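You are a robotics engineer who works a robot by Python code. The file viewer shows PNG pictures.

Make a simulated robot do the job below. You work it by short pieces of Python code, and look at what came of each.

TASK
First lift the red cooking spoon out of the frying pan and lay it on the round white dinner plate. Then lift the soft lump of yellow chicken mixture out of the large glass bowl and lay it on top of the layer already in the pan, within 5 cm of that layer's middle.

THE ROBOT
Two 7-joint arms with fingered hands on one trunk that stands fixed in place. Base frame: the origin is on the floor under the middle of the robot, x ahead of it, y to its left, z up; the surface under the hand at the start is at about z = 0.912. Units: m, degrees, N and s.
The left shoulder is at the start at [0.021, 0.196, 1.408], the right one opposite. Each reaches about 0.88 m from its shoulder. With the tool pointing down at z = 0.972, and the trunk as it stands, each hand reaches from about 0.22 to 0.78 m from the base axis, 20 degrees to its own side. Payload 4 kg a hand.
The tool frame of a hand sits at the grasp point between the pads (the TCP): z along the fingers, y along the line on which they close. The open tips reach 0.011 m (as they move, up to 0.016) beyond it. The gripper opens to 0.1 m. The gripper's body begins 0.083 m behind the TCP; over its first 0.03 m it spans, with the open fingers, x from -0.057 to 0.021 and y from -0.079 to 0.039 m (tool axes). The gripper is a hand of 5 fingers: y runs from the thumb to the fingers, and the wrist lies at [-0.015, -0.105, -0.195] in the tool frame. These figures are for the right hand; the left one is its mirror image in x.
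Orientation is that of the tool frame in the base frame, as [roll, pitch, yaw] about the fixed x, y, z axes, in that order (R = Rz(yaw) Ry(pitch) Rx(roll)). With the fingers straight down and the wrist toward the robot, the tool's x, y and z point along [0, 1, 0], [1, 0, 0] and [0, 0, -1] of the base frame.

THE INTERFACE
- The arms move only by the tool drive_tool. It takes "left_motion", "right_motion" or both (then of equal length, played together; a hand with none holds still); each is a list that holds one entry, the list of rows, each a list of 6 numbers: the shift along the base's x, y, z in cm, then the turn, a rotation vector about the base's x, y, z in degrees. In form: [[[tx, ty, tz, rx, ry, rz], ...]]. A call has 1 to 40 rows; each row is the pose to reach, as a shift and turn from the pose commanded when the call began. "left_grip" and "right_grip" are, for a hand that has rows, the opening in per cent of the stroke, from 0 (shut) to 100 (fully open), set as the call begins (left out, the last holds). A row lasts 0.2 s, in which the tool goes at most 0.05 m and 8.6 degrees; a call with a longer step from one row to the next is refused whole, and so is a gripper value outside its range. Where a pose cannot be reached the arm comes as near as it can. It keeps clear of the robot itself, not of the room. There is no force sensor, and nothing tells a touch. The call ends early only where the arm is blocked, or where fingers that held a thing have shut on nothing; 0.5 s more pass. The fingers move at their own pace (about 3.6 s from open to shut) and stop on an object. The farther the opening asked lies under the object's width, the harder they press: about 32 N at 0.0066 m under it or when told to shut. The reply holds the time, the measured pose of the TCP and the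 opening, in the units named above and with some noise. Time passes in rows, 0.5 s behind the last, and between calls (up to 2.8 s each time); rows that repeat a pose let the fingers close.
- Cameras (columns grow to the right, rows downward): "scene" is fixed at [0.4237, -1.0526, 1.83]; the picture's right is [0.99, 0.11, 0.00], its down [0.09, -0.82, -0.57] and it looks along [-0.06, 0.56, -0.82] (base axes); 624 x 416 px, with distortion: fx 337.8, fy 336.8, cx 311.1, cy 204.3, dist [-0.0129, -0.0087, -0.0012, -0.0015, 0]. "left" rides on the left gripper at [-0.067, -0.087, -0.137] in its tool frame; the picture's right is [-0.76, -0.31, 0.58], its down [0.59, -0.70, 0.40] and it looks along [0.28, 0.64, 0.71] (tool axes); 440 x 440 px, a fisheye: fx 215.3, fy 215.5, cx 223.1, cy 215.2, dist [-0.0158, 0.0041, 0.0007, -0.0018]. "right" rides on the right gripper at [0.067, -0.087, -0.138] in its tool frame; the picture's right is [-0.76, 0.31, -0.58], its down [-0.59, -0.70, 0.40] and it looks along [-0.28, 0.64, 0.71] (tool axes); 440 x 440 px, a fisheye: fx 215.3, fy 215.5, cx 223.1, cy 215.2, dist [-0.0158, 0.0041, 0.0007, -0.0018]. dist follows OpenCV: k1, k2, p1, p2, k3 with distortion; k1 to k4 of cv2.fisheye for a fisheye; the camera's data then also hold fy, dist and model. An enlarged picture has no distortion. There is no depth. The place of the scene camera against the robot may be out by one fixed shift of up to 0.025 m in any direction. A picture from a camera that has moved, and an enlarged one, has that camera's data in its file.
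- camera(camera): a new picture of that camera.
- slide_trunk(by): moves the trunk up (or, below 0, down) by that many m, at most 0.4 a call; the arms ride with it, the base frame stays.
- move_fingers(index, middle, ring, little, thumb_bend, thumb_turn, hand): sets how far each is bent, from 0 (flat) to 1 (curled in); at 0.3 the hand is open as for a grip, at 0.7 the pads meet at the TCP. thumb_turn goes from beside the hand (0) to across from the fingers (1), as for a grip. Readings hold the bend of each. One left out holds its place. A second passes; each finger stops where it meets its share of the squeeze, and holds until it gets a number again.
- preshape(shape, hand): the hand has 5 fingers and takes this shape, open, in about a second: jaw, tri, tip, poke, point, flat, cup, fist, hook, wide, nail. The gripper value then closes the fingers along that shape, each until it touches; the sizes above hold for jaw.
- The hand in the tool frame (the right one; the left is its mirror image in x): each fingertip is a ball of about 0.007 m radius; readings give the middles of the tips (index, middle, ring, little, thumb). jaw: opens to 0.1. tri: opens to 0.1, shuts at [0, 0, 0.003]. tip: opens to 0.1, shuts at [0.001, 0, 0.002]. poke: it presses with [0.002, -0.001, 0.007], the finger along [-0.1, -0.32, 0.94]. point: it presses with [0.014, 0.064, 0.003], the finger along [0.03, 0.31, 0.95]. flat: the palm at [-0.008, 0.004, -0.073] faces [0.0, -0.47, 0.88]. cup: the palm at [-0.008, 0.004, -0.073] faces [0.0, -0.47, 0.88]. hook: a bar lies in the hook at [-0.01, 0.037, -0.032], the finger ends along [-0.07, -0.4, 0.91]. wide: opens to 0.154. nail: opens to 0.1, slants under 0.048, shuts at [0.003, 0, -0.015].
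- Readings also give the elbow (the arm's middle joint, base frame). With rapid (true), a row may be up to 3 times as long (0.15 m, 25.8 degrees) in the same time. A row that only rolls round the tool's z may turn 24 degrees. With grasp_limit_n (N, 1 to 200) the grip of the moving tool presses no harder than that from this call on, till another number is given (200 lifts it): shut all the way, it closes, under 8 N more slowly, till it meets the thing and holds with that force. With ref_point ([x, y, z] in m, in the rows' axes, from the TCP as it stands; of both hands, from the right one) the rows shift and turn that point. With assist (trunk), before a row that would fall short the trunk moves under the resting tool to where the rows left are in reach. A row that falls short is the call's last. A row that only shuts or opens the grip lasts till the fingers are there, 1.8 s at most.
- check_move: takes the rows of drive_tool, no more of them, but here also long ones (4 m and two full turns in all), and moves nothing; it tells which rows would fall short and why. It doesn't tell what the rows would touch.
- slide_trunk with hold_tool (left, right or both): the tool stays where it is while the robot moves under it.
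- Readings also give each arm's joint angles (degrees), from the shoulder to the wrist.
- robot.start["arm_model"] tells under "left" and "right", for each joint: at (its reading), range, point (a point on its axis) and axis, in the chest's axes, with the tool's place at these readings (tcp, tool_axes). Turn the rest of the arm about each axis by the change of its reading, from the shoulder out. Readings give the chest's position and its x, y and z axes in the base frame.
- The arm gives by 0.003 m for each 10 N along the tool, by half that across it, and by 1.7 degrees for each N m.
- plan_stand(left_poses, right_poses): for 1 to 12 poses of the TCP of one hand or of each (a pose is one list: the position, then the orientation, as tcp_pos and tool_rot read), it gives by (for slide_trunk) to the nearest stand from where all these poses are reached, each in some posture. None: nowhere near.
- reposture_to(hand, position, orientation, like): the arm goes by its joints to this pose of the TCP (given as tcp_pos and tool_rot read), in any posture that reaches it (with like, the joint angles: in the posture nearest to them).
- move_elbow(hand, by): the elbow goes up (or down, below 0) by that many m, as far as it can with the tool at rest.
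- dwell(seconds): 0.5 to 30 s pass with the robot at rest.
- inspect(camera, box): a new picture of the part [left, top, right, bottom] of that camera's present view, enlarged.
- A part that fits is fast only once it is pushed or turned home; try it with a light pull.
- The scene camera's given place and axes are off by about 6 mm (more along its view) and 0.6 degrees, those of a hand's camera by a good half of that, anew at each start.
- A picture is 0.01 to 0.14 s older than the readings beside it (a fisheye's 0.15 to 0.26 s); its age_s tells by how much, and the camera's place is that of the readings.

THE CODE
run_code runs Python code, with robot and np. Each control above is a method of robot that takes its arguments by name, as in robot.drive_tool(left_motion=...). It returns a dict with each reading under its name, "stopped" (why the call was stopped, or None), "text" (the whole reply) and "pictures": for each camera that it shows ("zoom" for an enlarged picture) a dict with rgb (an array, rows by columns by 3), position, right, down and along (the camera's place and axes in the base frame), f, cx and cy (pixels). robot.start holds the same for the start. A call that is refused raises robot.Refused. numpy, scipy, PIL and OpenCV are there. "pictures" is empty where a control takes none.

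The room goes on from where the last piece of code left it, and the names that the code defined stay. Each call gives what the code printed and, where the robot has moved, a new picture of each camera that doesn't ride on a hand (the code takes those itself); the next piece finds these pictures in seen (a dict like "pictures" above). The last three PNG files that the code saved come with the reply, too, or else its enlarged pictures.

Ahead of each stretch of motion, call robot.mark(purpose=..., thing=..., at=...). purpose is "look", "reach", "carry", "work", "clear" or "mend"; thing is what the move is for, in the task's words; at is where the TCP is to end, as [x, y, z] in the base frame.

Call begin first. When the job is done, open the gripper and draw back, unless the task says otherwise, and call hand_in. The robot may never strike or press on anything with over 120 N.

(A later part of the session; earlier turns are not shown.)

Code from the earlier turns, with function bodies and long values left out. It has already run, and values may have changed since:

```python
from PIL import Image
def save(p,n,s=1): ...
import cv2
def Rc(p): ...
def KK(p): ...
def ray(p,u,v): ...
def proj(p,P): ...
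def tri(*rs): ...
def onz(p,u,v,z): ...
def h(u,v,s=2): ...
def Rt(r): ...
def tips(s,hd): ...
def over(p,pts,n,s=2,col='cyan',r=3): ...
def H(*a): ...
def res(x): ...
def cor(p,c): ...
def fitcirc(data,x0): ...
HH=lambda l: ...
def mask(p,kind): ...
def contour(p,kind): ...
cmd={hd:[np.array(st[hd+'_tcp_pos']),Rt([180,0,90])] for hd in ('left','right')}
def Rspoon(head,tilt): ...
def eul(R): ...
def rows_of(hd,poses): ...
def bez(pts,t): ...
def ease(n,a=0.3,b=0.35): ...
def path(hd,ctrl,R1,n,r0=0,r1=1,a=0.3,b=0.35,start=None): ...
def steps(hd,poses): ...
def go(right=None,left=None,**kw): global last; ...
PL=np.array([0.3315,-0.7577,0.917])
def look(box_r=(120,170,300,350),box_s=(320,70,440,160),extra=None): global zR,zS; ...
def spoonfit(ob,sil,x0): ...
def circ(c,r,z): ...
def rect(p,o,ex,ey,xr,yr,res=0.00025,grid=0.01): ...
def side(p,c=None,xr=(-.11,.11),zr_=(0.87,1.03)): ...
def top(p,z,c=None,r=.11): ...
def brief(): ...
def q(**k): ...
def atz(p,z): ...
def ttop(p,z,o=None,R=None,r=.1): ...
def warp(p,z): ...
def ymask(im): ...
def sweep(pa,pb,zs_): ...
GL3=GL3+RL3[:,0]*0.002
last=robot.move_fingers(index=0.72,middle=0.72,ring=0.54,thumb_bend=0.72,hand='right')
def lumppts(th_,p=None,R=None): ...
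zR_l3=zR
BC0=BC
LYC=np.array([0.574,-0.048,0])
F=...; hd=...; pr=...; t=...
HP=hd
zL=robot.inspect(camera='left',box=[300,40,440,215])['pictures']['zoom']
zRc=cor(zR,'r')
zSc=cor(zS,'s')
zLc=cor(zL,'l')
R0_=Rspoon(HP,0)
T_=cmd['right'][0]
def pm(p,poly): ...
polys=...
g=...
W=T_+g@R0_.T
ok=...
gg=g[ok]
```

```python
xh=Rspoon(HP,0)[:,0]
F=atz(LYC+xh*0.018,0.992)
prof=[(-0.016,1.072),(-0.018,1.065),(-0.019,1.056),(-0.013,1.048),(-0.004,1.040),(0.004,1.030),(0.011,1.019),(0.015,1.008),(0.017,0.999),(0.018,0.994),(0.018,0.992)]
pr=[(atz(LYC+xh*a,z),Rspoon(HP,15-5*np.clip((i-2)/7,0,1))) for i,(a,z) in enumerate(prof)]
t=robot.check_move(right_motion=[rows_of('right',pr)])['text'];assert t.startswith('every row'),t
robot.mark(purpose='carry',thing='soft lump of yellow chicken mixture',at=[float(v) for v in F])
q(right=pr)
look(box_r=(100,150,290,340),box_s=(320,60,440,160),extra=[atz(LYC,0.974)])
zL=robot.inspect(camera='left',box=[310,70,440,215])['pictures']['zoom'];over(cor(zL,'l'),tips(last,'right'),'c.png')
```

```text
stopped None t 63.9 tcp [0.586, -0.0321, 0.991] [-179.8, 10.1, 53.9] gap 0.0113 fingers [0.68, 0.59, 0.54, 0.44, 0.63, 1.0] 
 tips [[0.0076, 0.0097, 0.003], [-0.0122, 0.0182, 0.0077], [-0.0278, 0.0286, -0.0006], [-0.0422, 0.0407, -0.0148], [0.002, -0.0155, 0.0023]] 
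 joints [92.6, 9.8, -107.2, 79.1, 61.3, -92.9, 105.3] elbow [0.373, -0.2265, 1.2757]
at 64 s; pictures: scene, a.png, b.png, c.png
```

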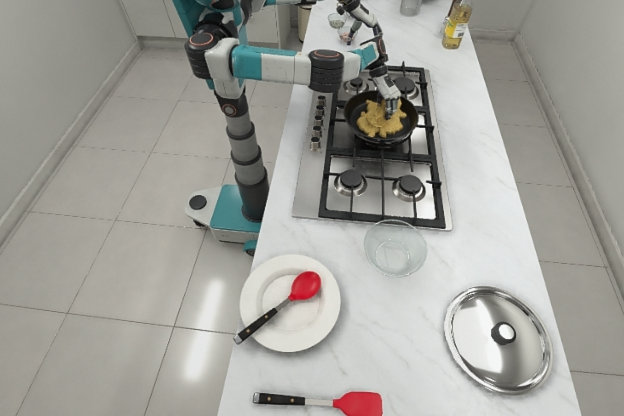

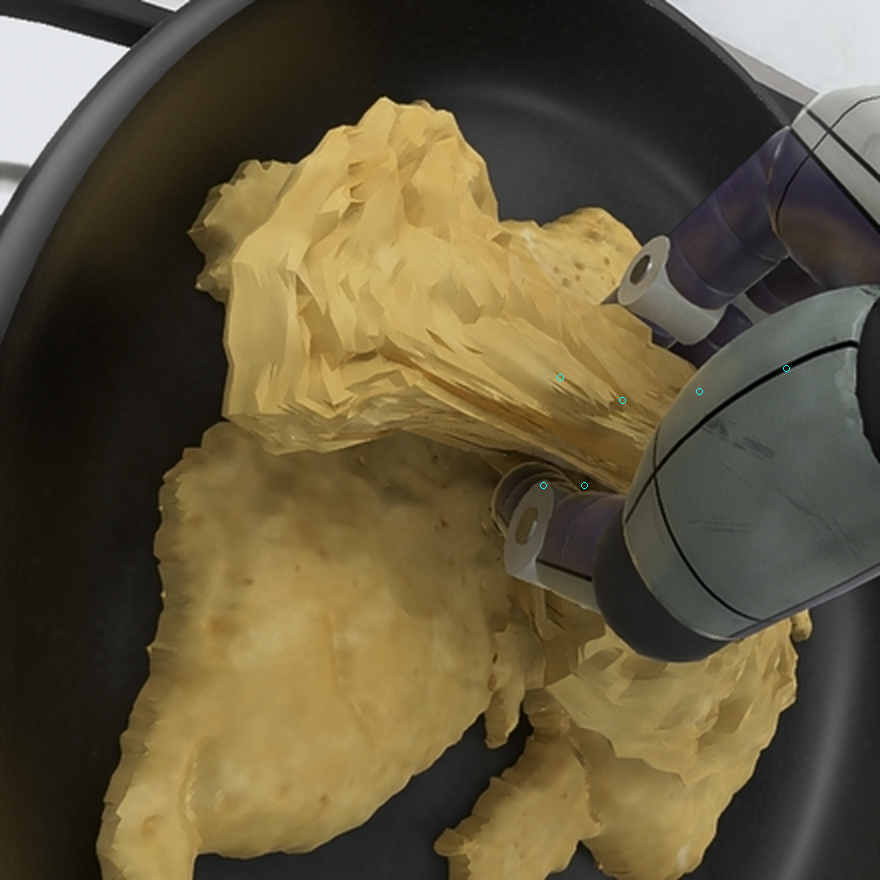

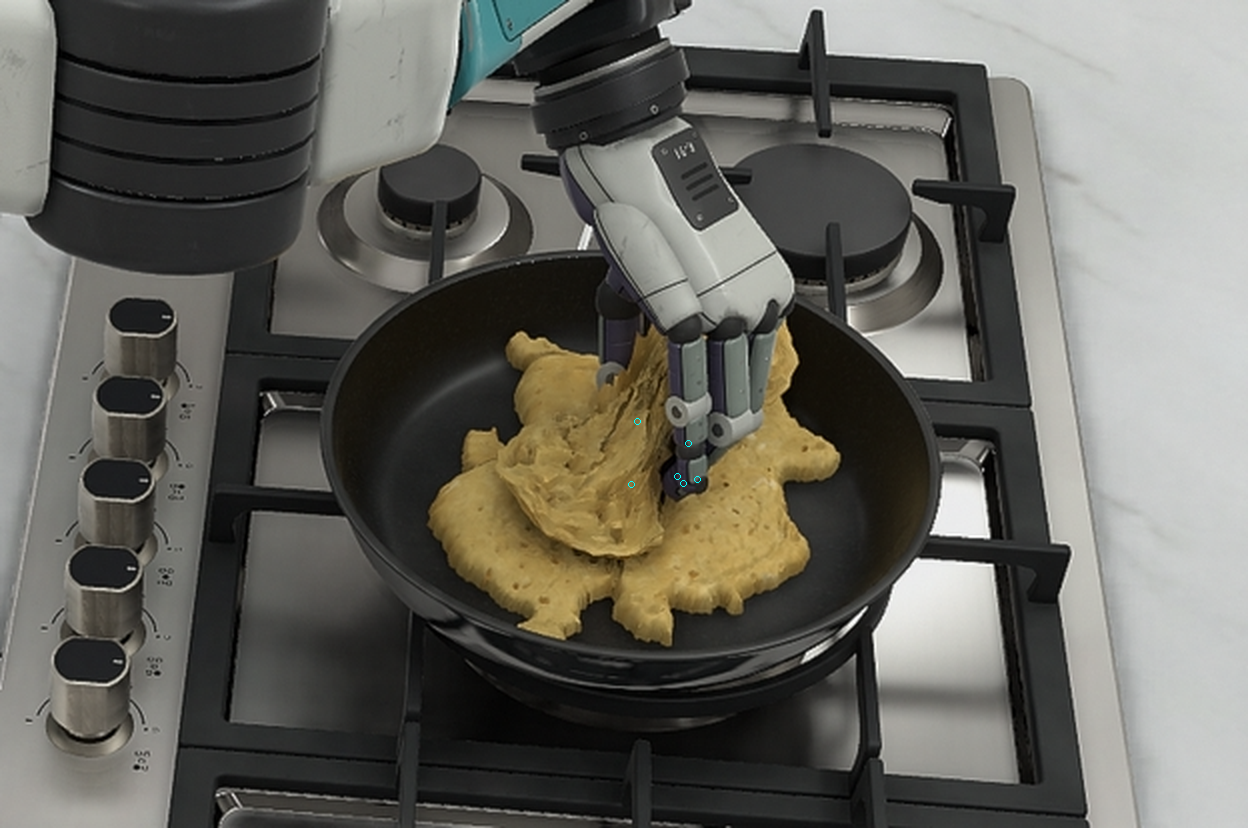

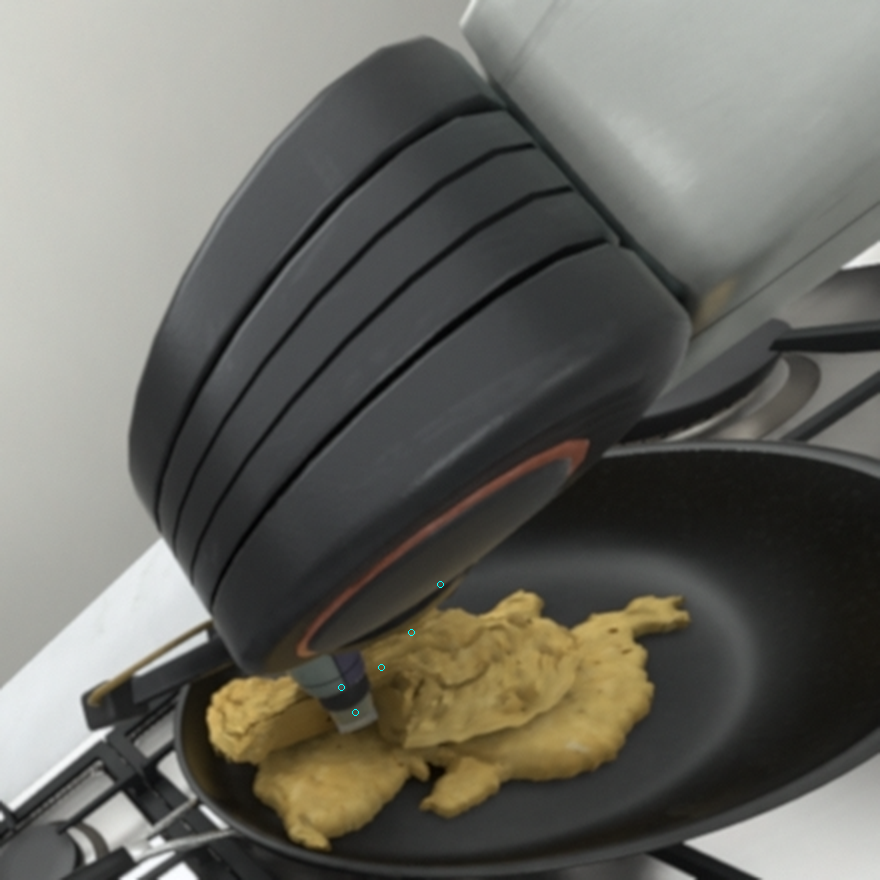

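```python
END=np.array([0.47,-0.24,1.17])
robot.mark(purpose='clear',thing='soft lump of yellow chicken mixture',at=[float(v) for v in END])
last=robot.move_fingers(index=0.3,middle=0.3,ring=0.3,little=0.3,thumb_bend=0.3,hand='right');brief()
look(box_r=(100,150,290,340),box_s=(320,60,440,160),extra=[atz(LYC,0.974)])
```

```text
stopped None t 65.1 tcp [0.585, -0.031, 0.9916] [-179.7, 10.0, 53.9] gap 0.0692 fingers [0.49, 0.4, 0.41, 0.3, 0.3, 0.99] 
 tips [[0.0046, 0.0324, 0.0048], [-0.0109, 0.0428, 0.0078], [-0.0269, 0.0438, 0.0029], [-0.0451, 0.0536, -0.0211], [-0.0023, -0.0519, 0.004]] 
 joints [92.7, 9.9, -107.2, 79.1, 61.3, -92.9, 105.3] elbow [0.373, -0.2265, 1.2757]
at 65 s; pictures: scene, a.png, b.png
```

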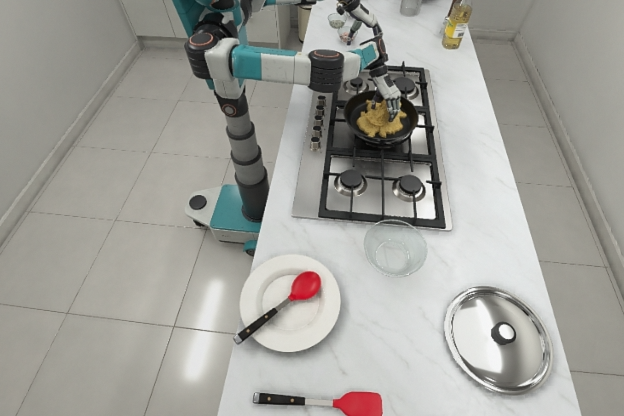

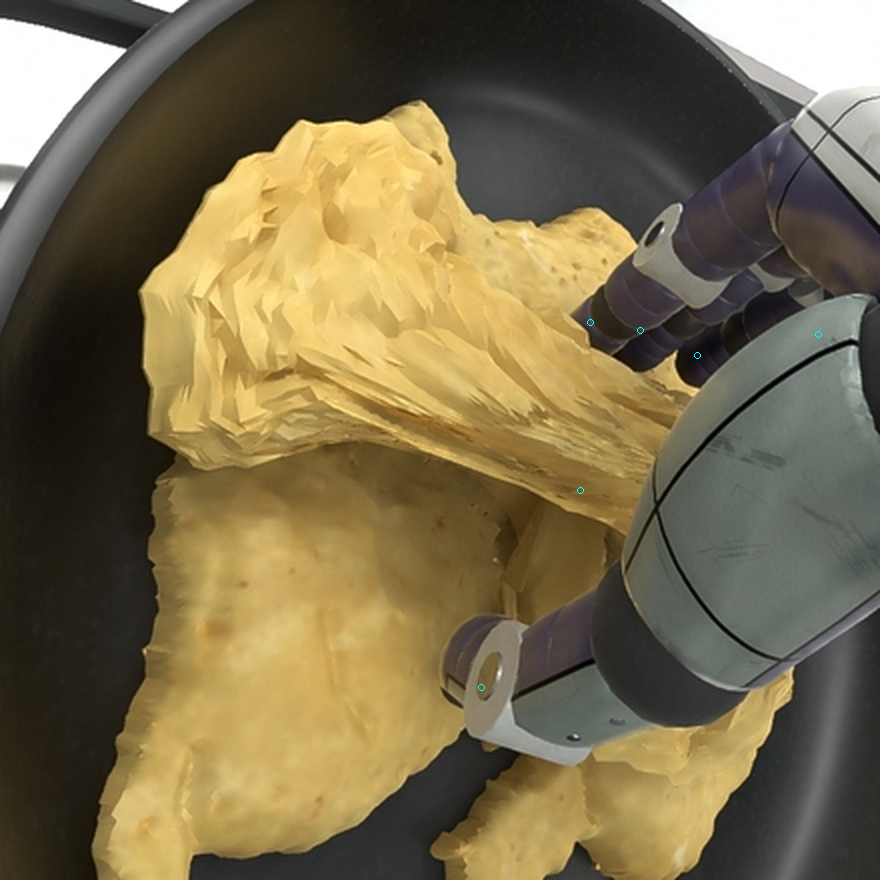

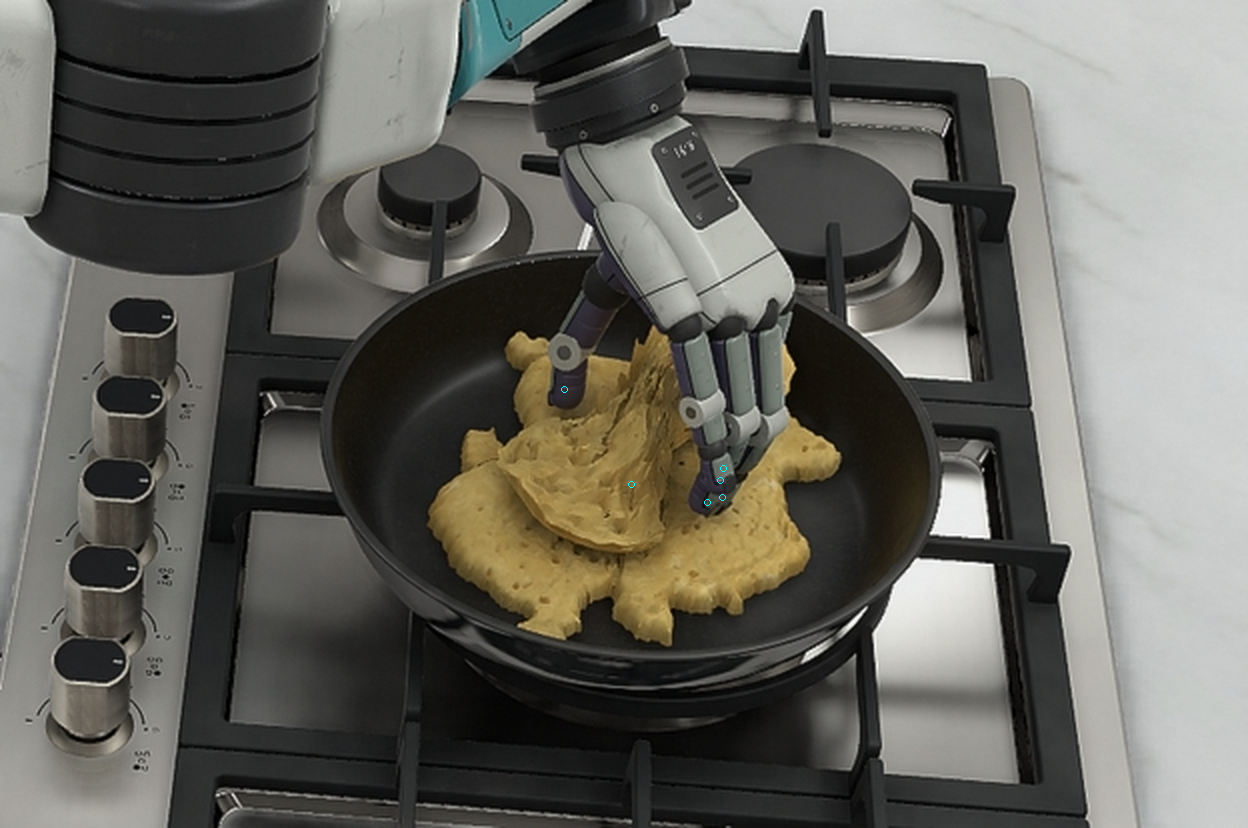

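```python
END=np.array([0.43,-0.28,1.14])
pr=path('right',[atz(F,1.08),atz(F,1.15)+[-0.01,-0.02,0],END],Rspoon(70,0),15,r0=0.15,r1=1,a=0.55,b=0.3)
print(steps('right',pr));print(np.array([p for p,_ in pr[:7]]))
t=robot.check_move(right_motion=[rows_of('right',pr)])['text'];assert t.startswith('every row'),t
robot.mark(purpose='clear',thing='soft lump of yellow chicken mixture',at=[float(v) for v in END])
q(right=pr,right_grip=100)
zS=robot.inspect(camera='scene',box=[320,70,440,160])['pictures']['zoom'];over(cor(zS,'s'),circ(LYC,0.05,0.99),'a.png')
zL=robot.inspect(camera='left',box=[305,90,440,215])['pictures']['zoom'];over(cor(zL,'l'),circ(LYC,0.05,0.99),'b.png')
BC=LYC;Image.fromarray(np.hstack([top(cor(zS,'s'),0.99,r=.11),top(cor(zL,'l'),0.99,r=.11)])).save('c.png');BC=BC0
```

```text
(np.float64(0.03635106546835572), np.float64(2.1346580491923173))
[[ 0.5846 -0.0334  0.9955]
 [ 0.5845 -0.0336  1.0057]
 [ 0.584  -0.0346  1.0223]
 [ 0.5821 -0.0378  1.0445]
 [ 0.5771 -0.0462  1.0701]
 [ 0.567  -0.0629  1.0945]
 [ 0.5519 -0.0873  1.1133]]
stopped None t 68.5 tcp [0.4308, -0.278, 1.1411] [180.0, 0.1, 69.8] gap 0.1522 wide [0.1, 0.13, 0.1, 0.0, 0.0, 1.0] 
 tips [[0.0054, 0.0829, -0.0204], [-0.0111, 0.0847, -0.0161], [-0.028, 0.0839, -0.0197], [-0.0466, 0.0756, -0.0429], [-0.0005, -0.0837, -0.0137]] 
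 joints [109.5, 73.9, -97.6, 135.0, 63.7, -87.5, 81.0] elbow [0.1471, -0.5177, 1.3121]
at 68 s; pictures: scene, a.png, b.png, c.png
```

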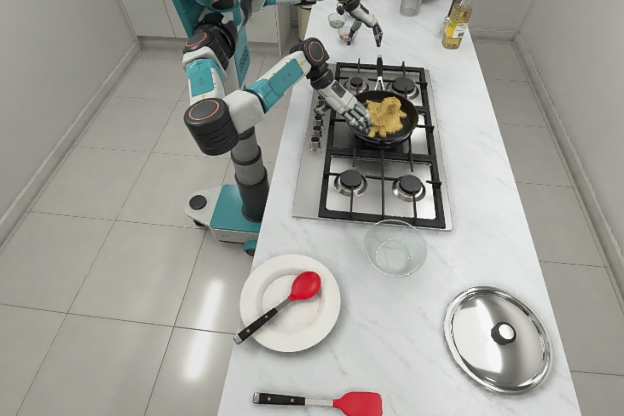

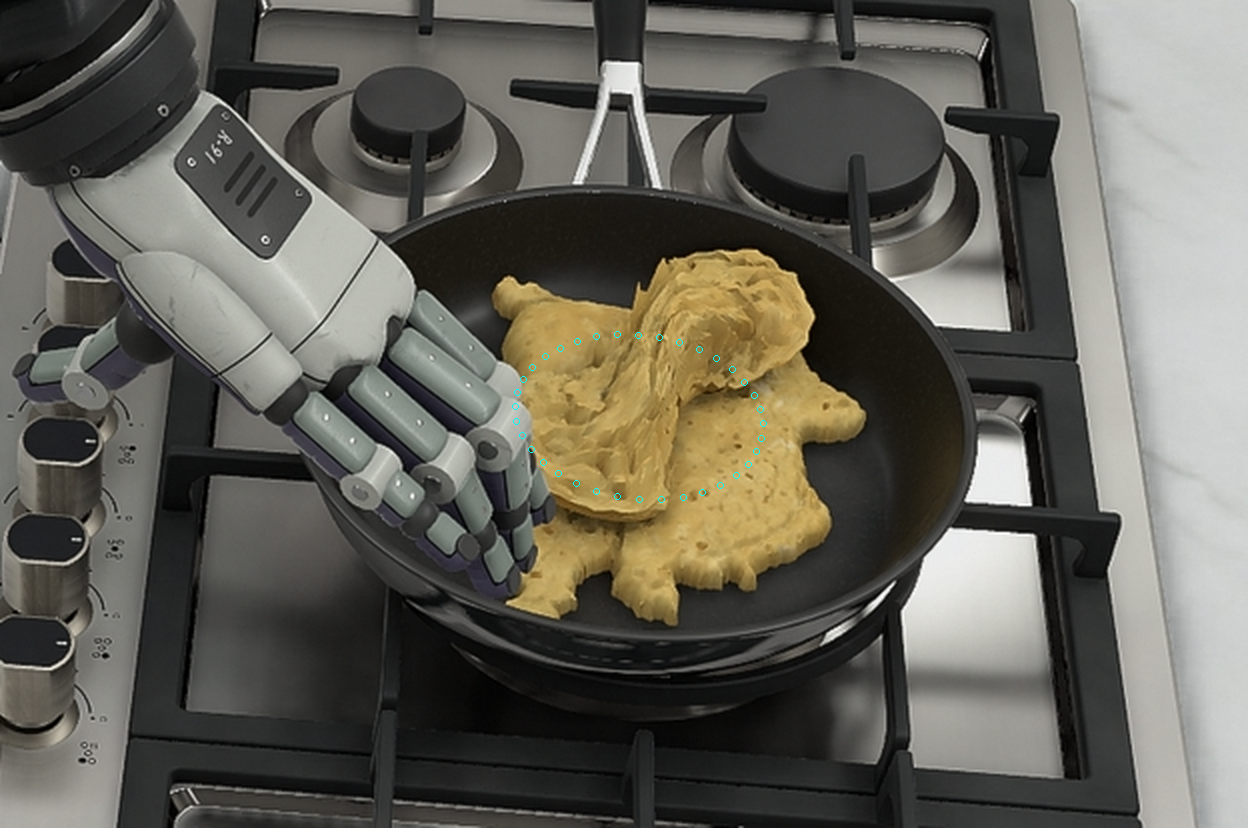

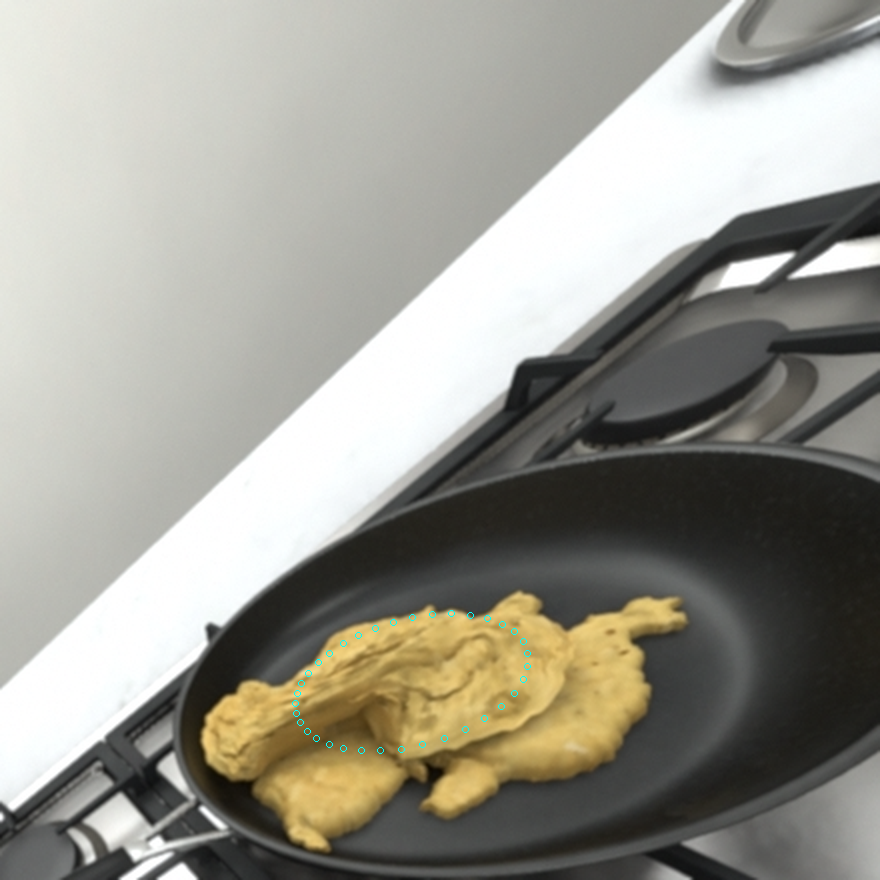

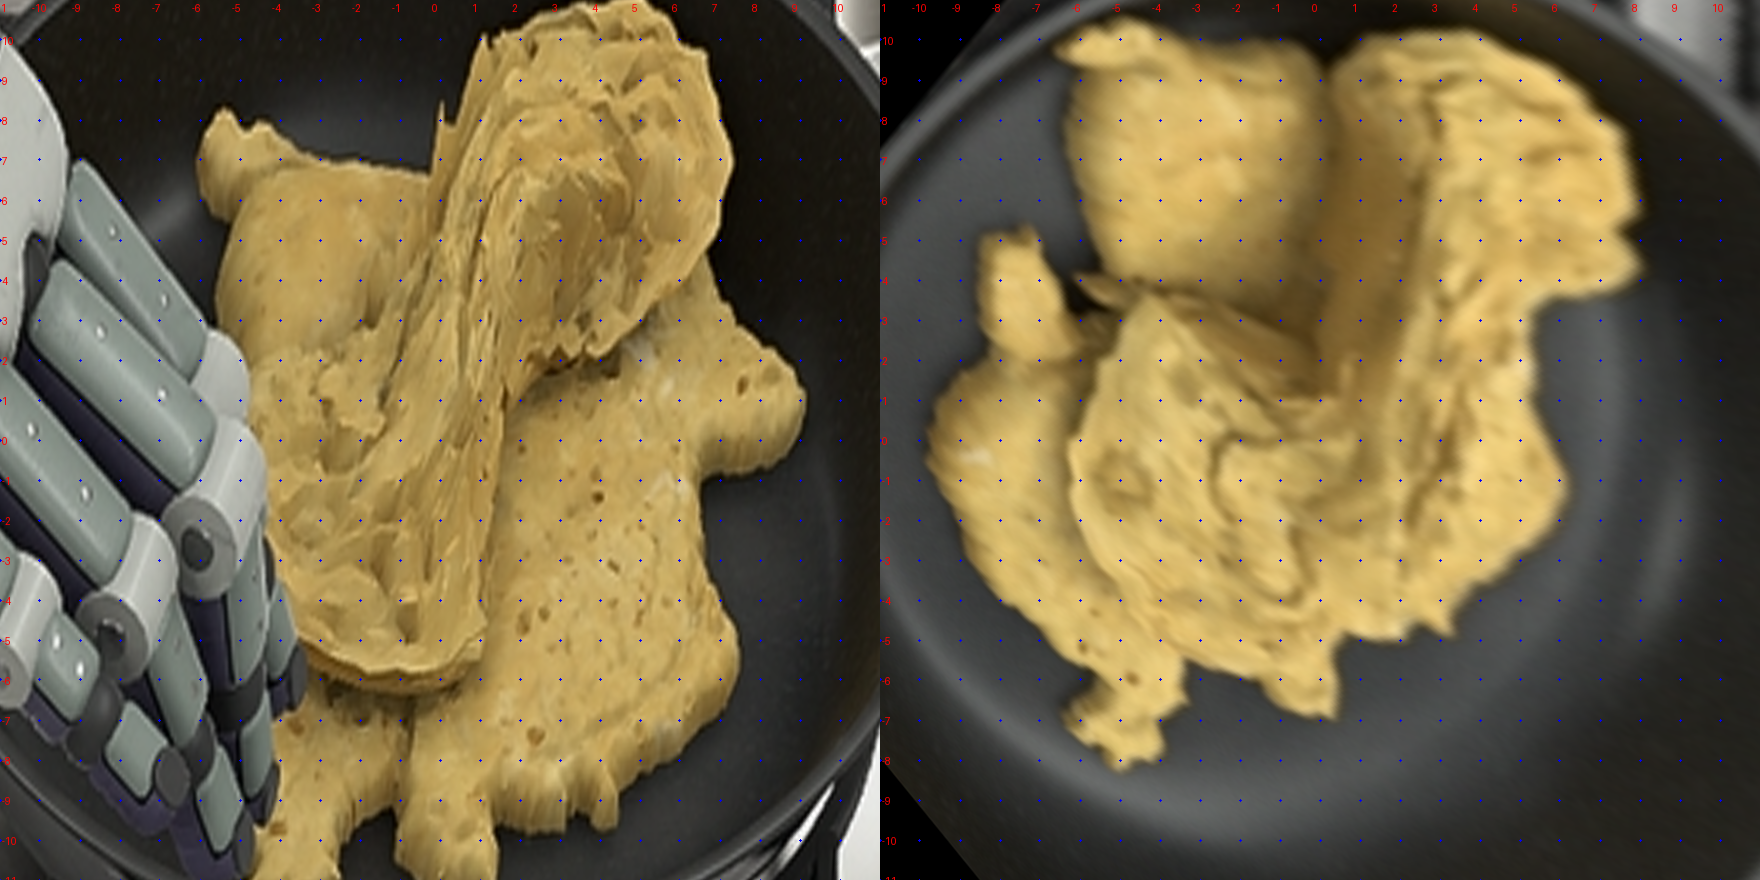

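```python
f1=robot.inspect(camera='scene',box=[215,205,450,375])['pictures']['zoom']
over(cor(f1,'s'),np.vstack([circ(BC,0.0878,0.982),circ(PL,.136,.935)]),'a.png')
f2=robot.inspect(camera='scene',box=[295,65,440,165])['pictures']['zoom'];save(f2,'b.png',2)
f3=robot.inspect(camera='left',box=[305,90,440,215])['pictures']['zoom']
print('lump change px',(mask(f3,'y')!=mask(zL,'y')).sum(),mask(zL,'y').sum())
poly=np.array([(-.043,.035),(-.061,-.005),(-.045,-.04),(-.01,-.058),(.012,-.05),(.018,.012),(.045,.028),(.074,.055),(.068,.085),(.04,.102),(.008,.092),(0.001,.06),(-.003,.018)],np.float32)*1000
m=cv2.moments(poly);c=np.array([m['m10'],m['m01']])/m['m00']/1000+LYC[:2]
print('lump centroid',c,'to layer middle',np.linalg.norm(c-LYC[:2]),np.linalg.norm(c-[0.577,-0.053]),'to pan middle',np.linalg.norm(c-[0.568,-0.053]))
```

```text
lump change px 32 18375
lump centroid [ 0.5797 -0.0259] to layer middle 0.022854231020105205 0.02727268990648198 to pan middle 0.02954040325047352
at 68 s; pictures: a.png, b.png
```

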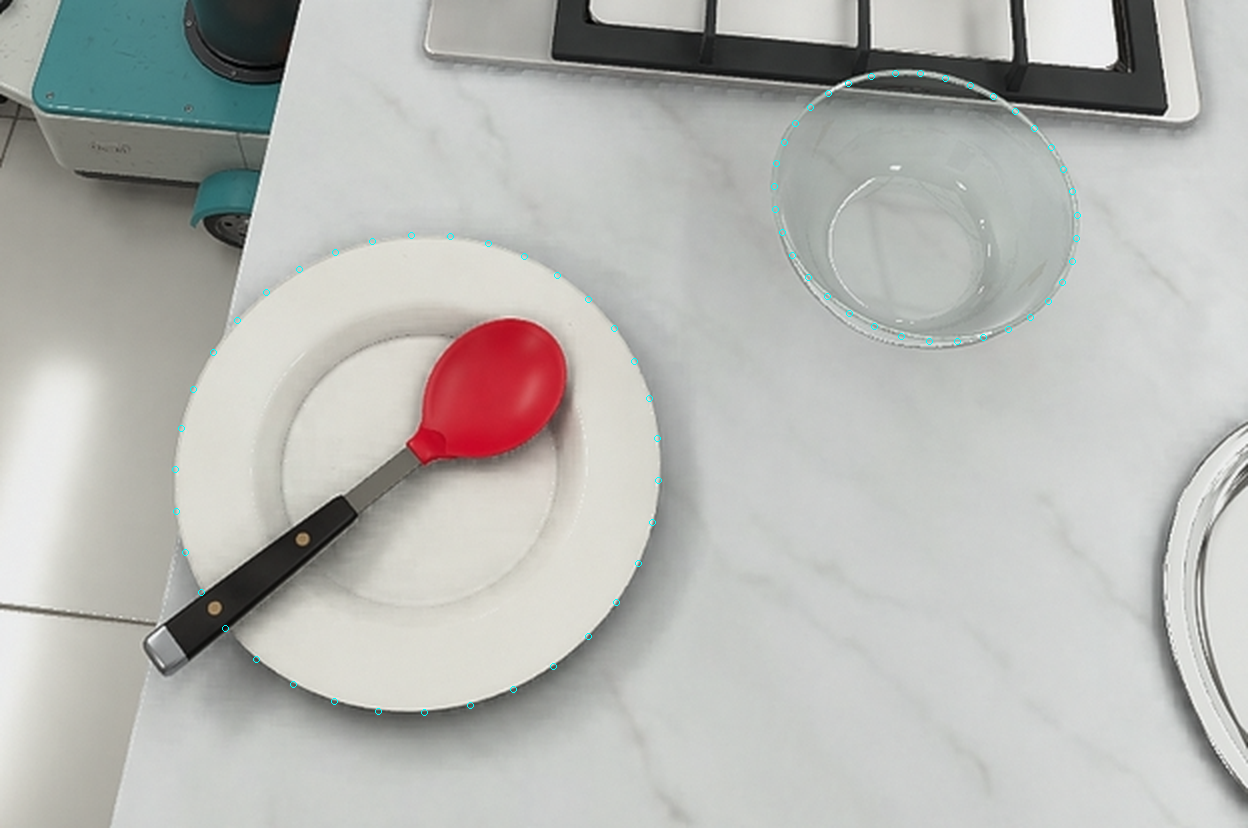

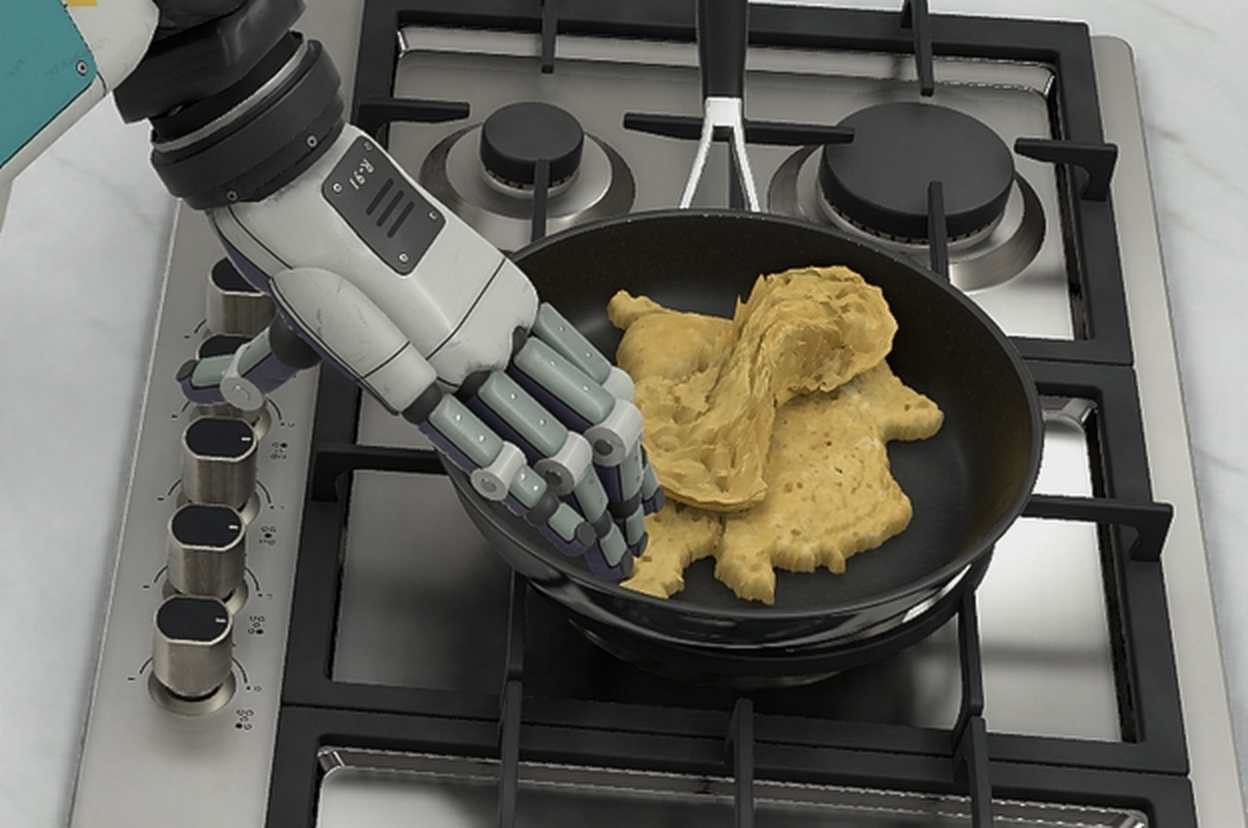

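Request:
hand_in()

```text
Handed in.
```

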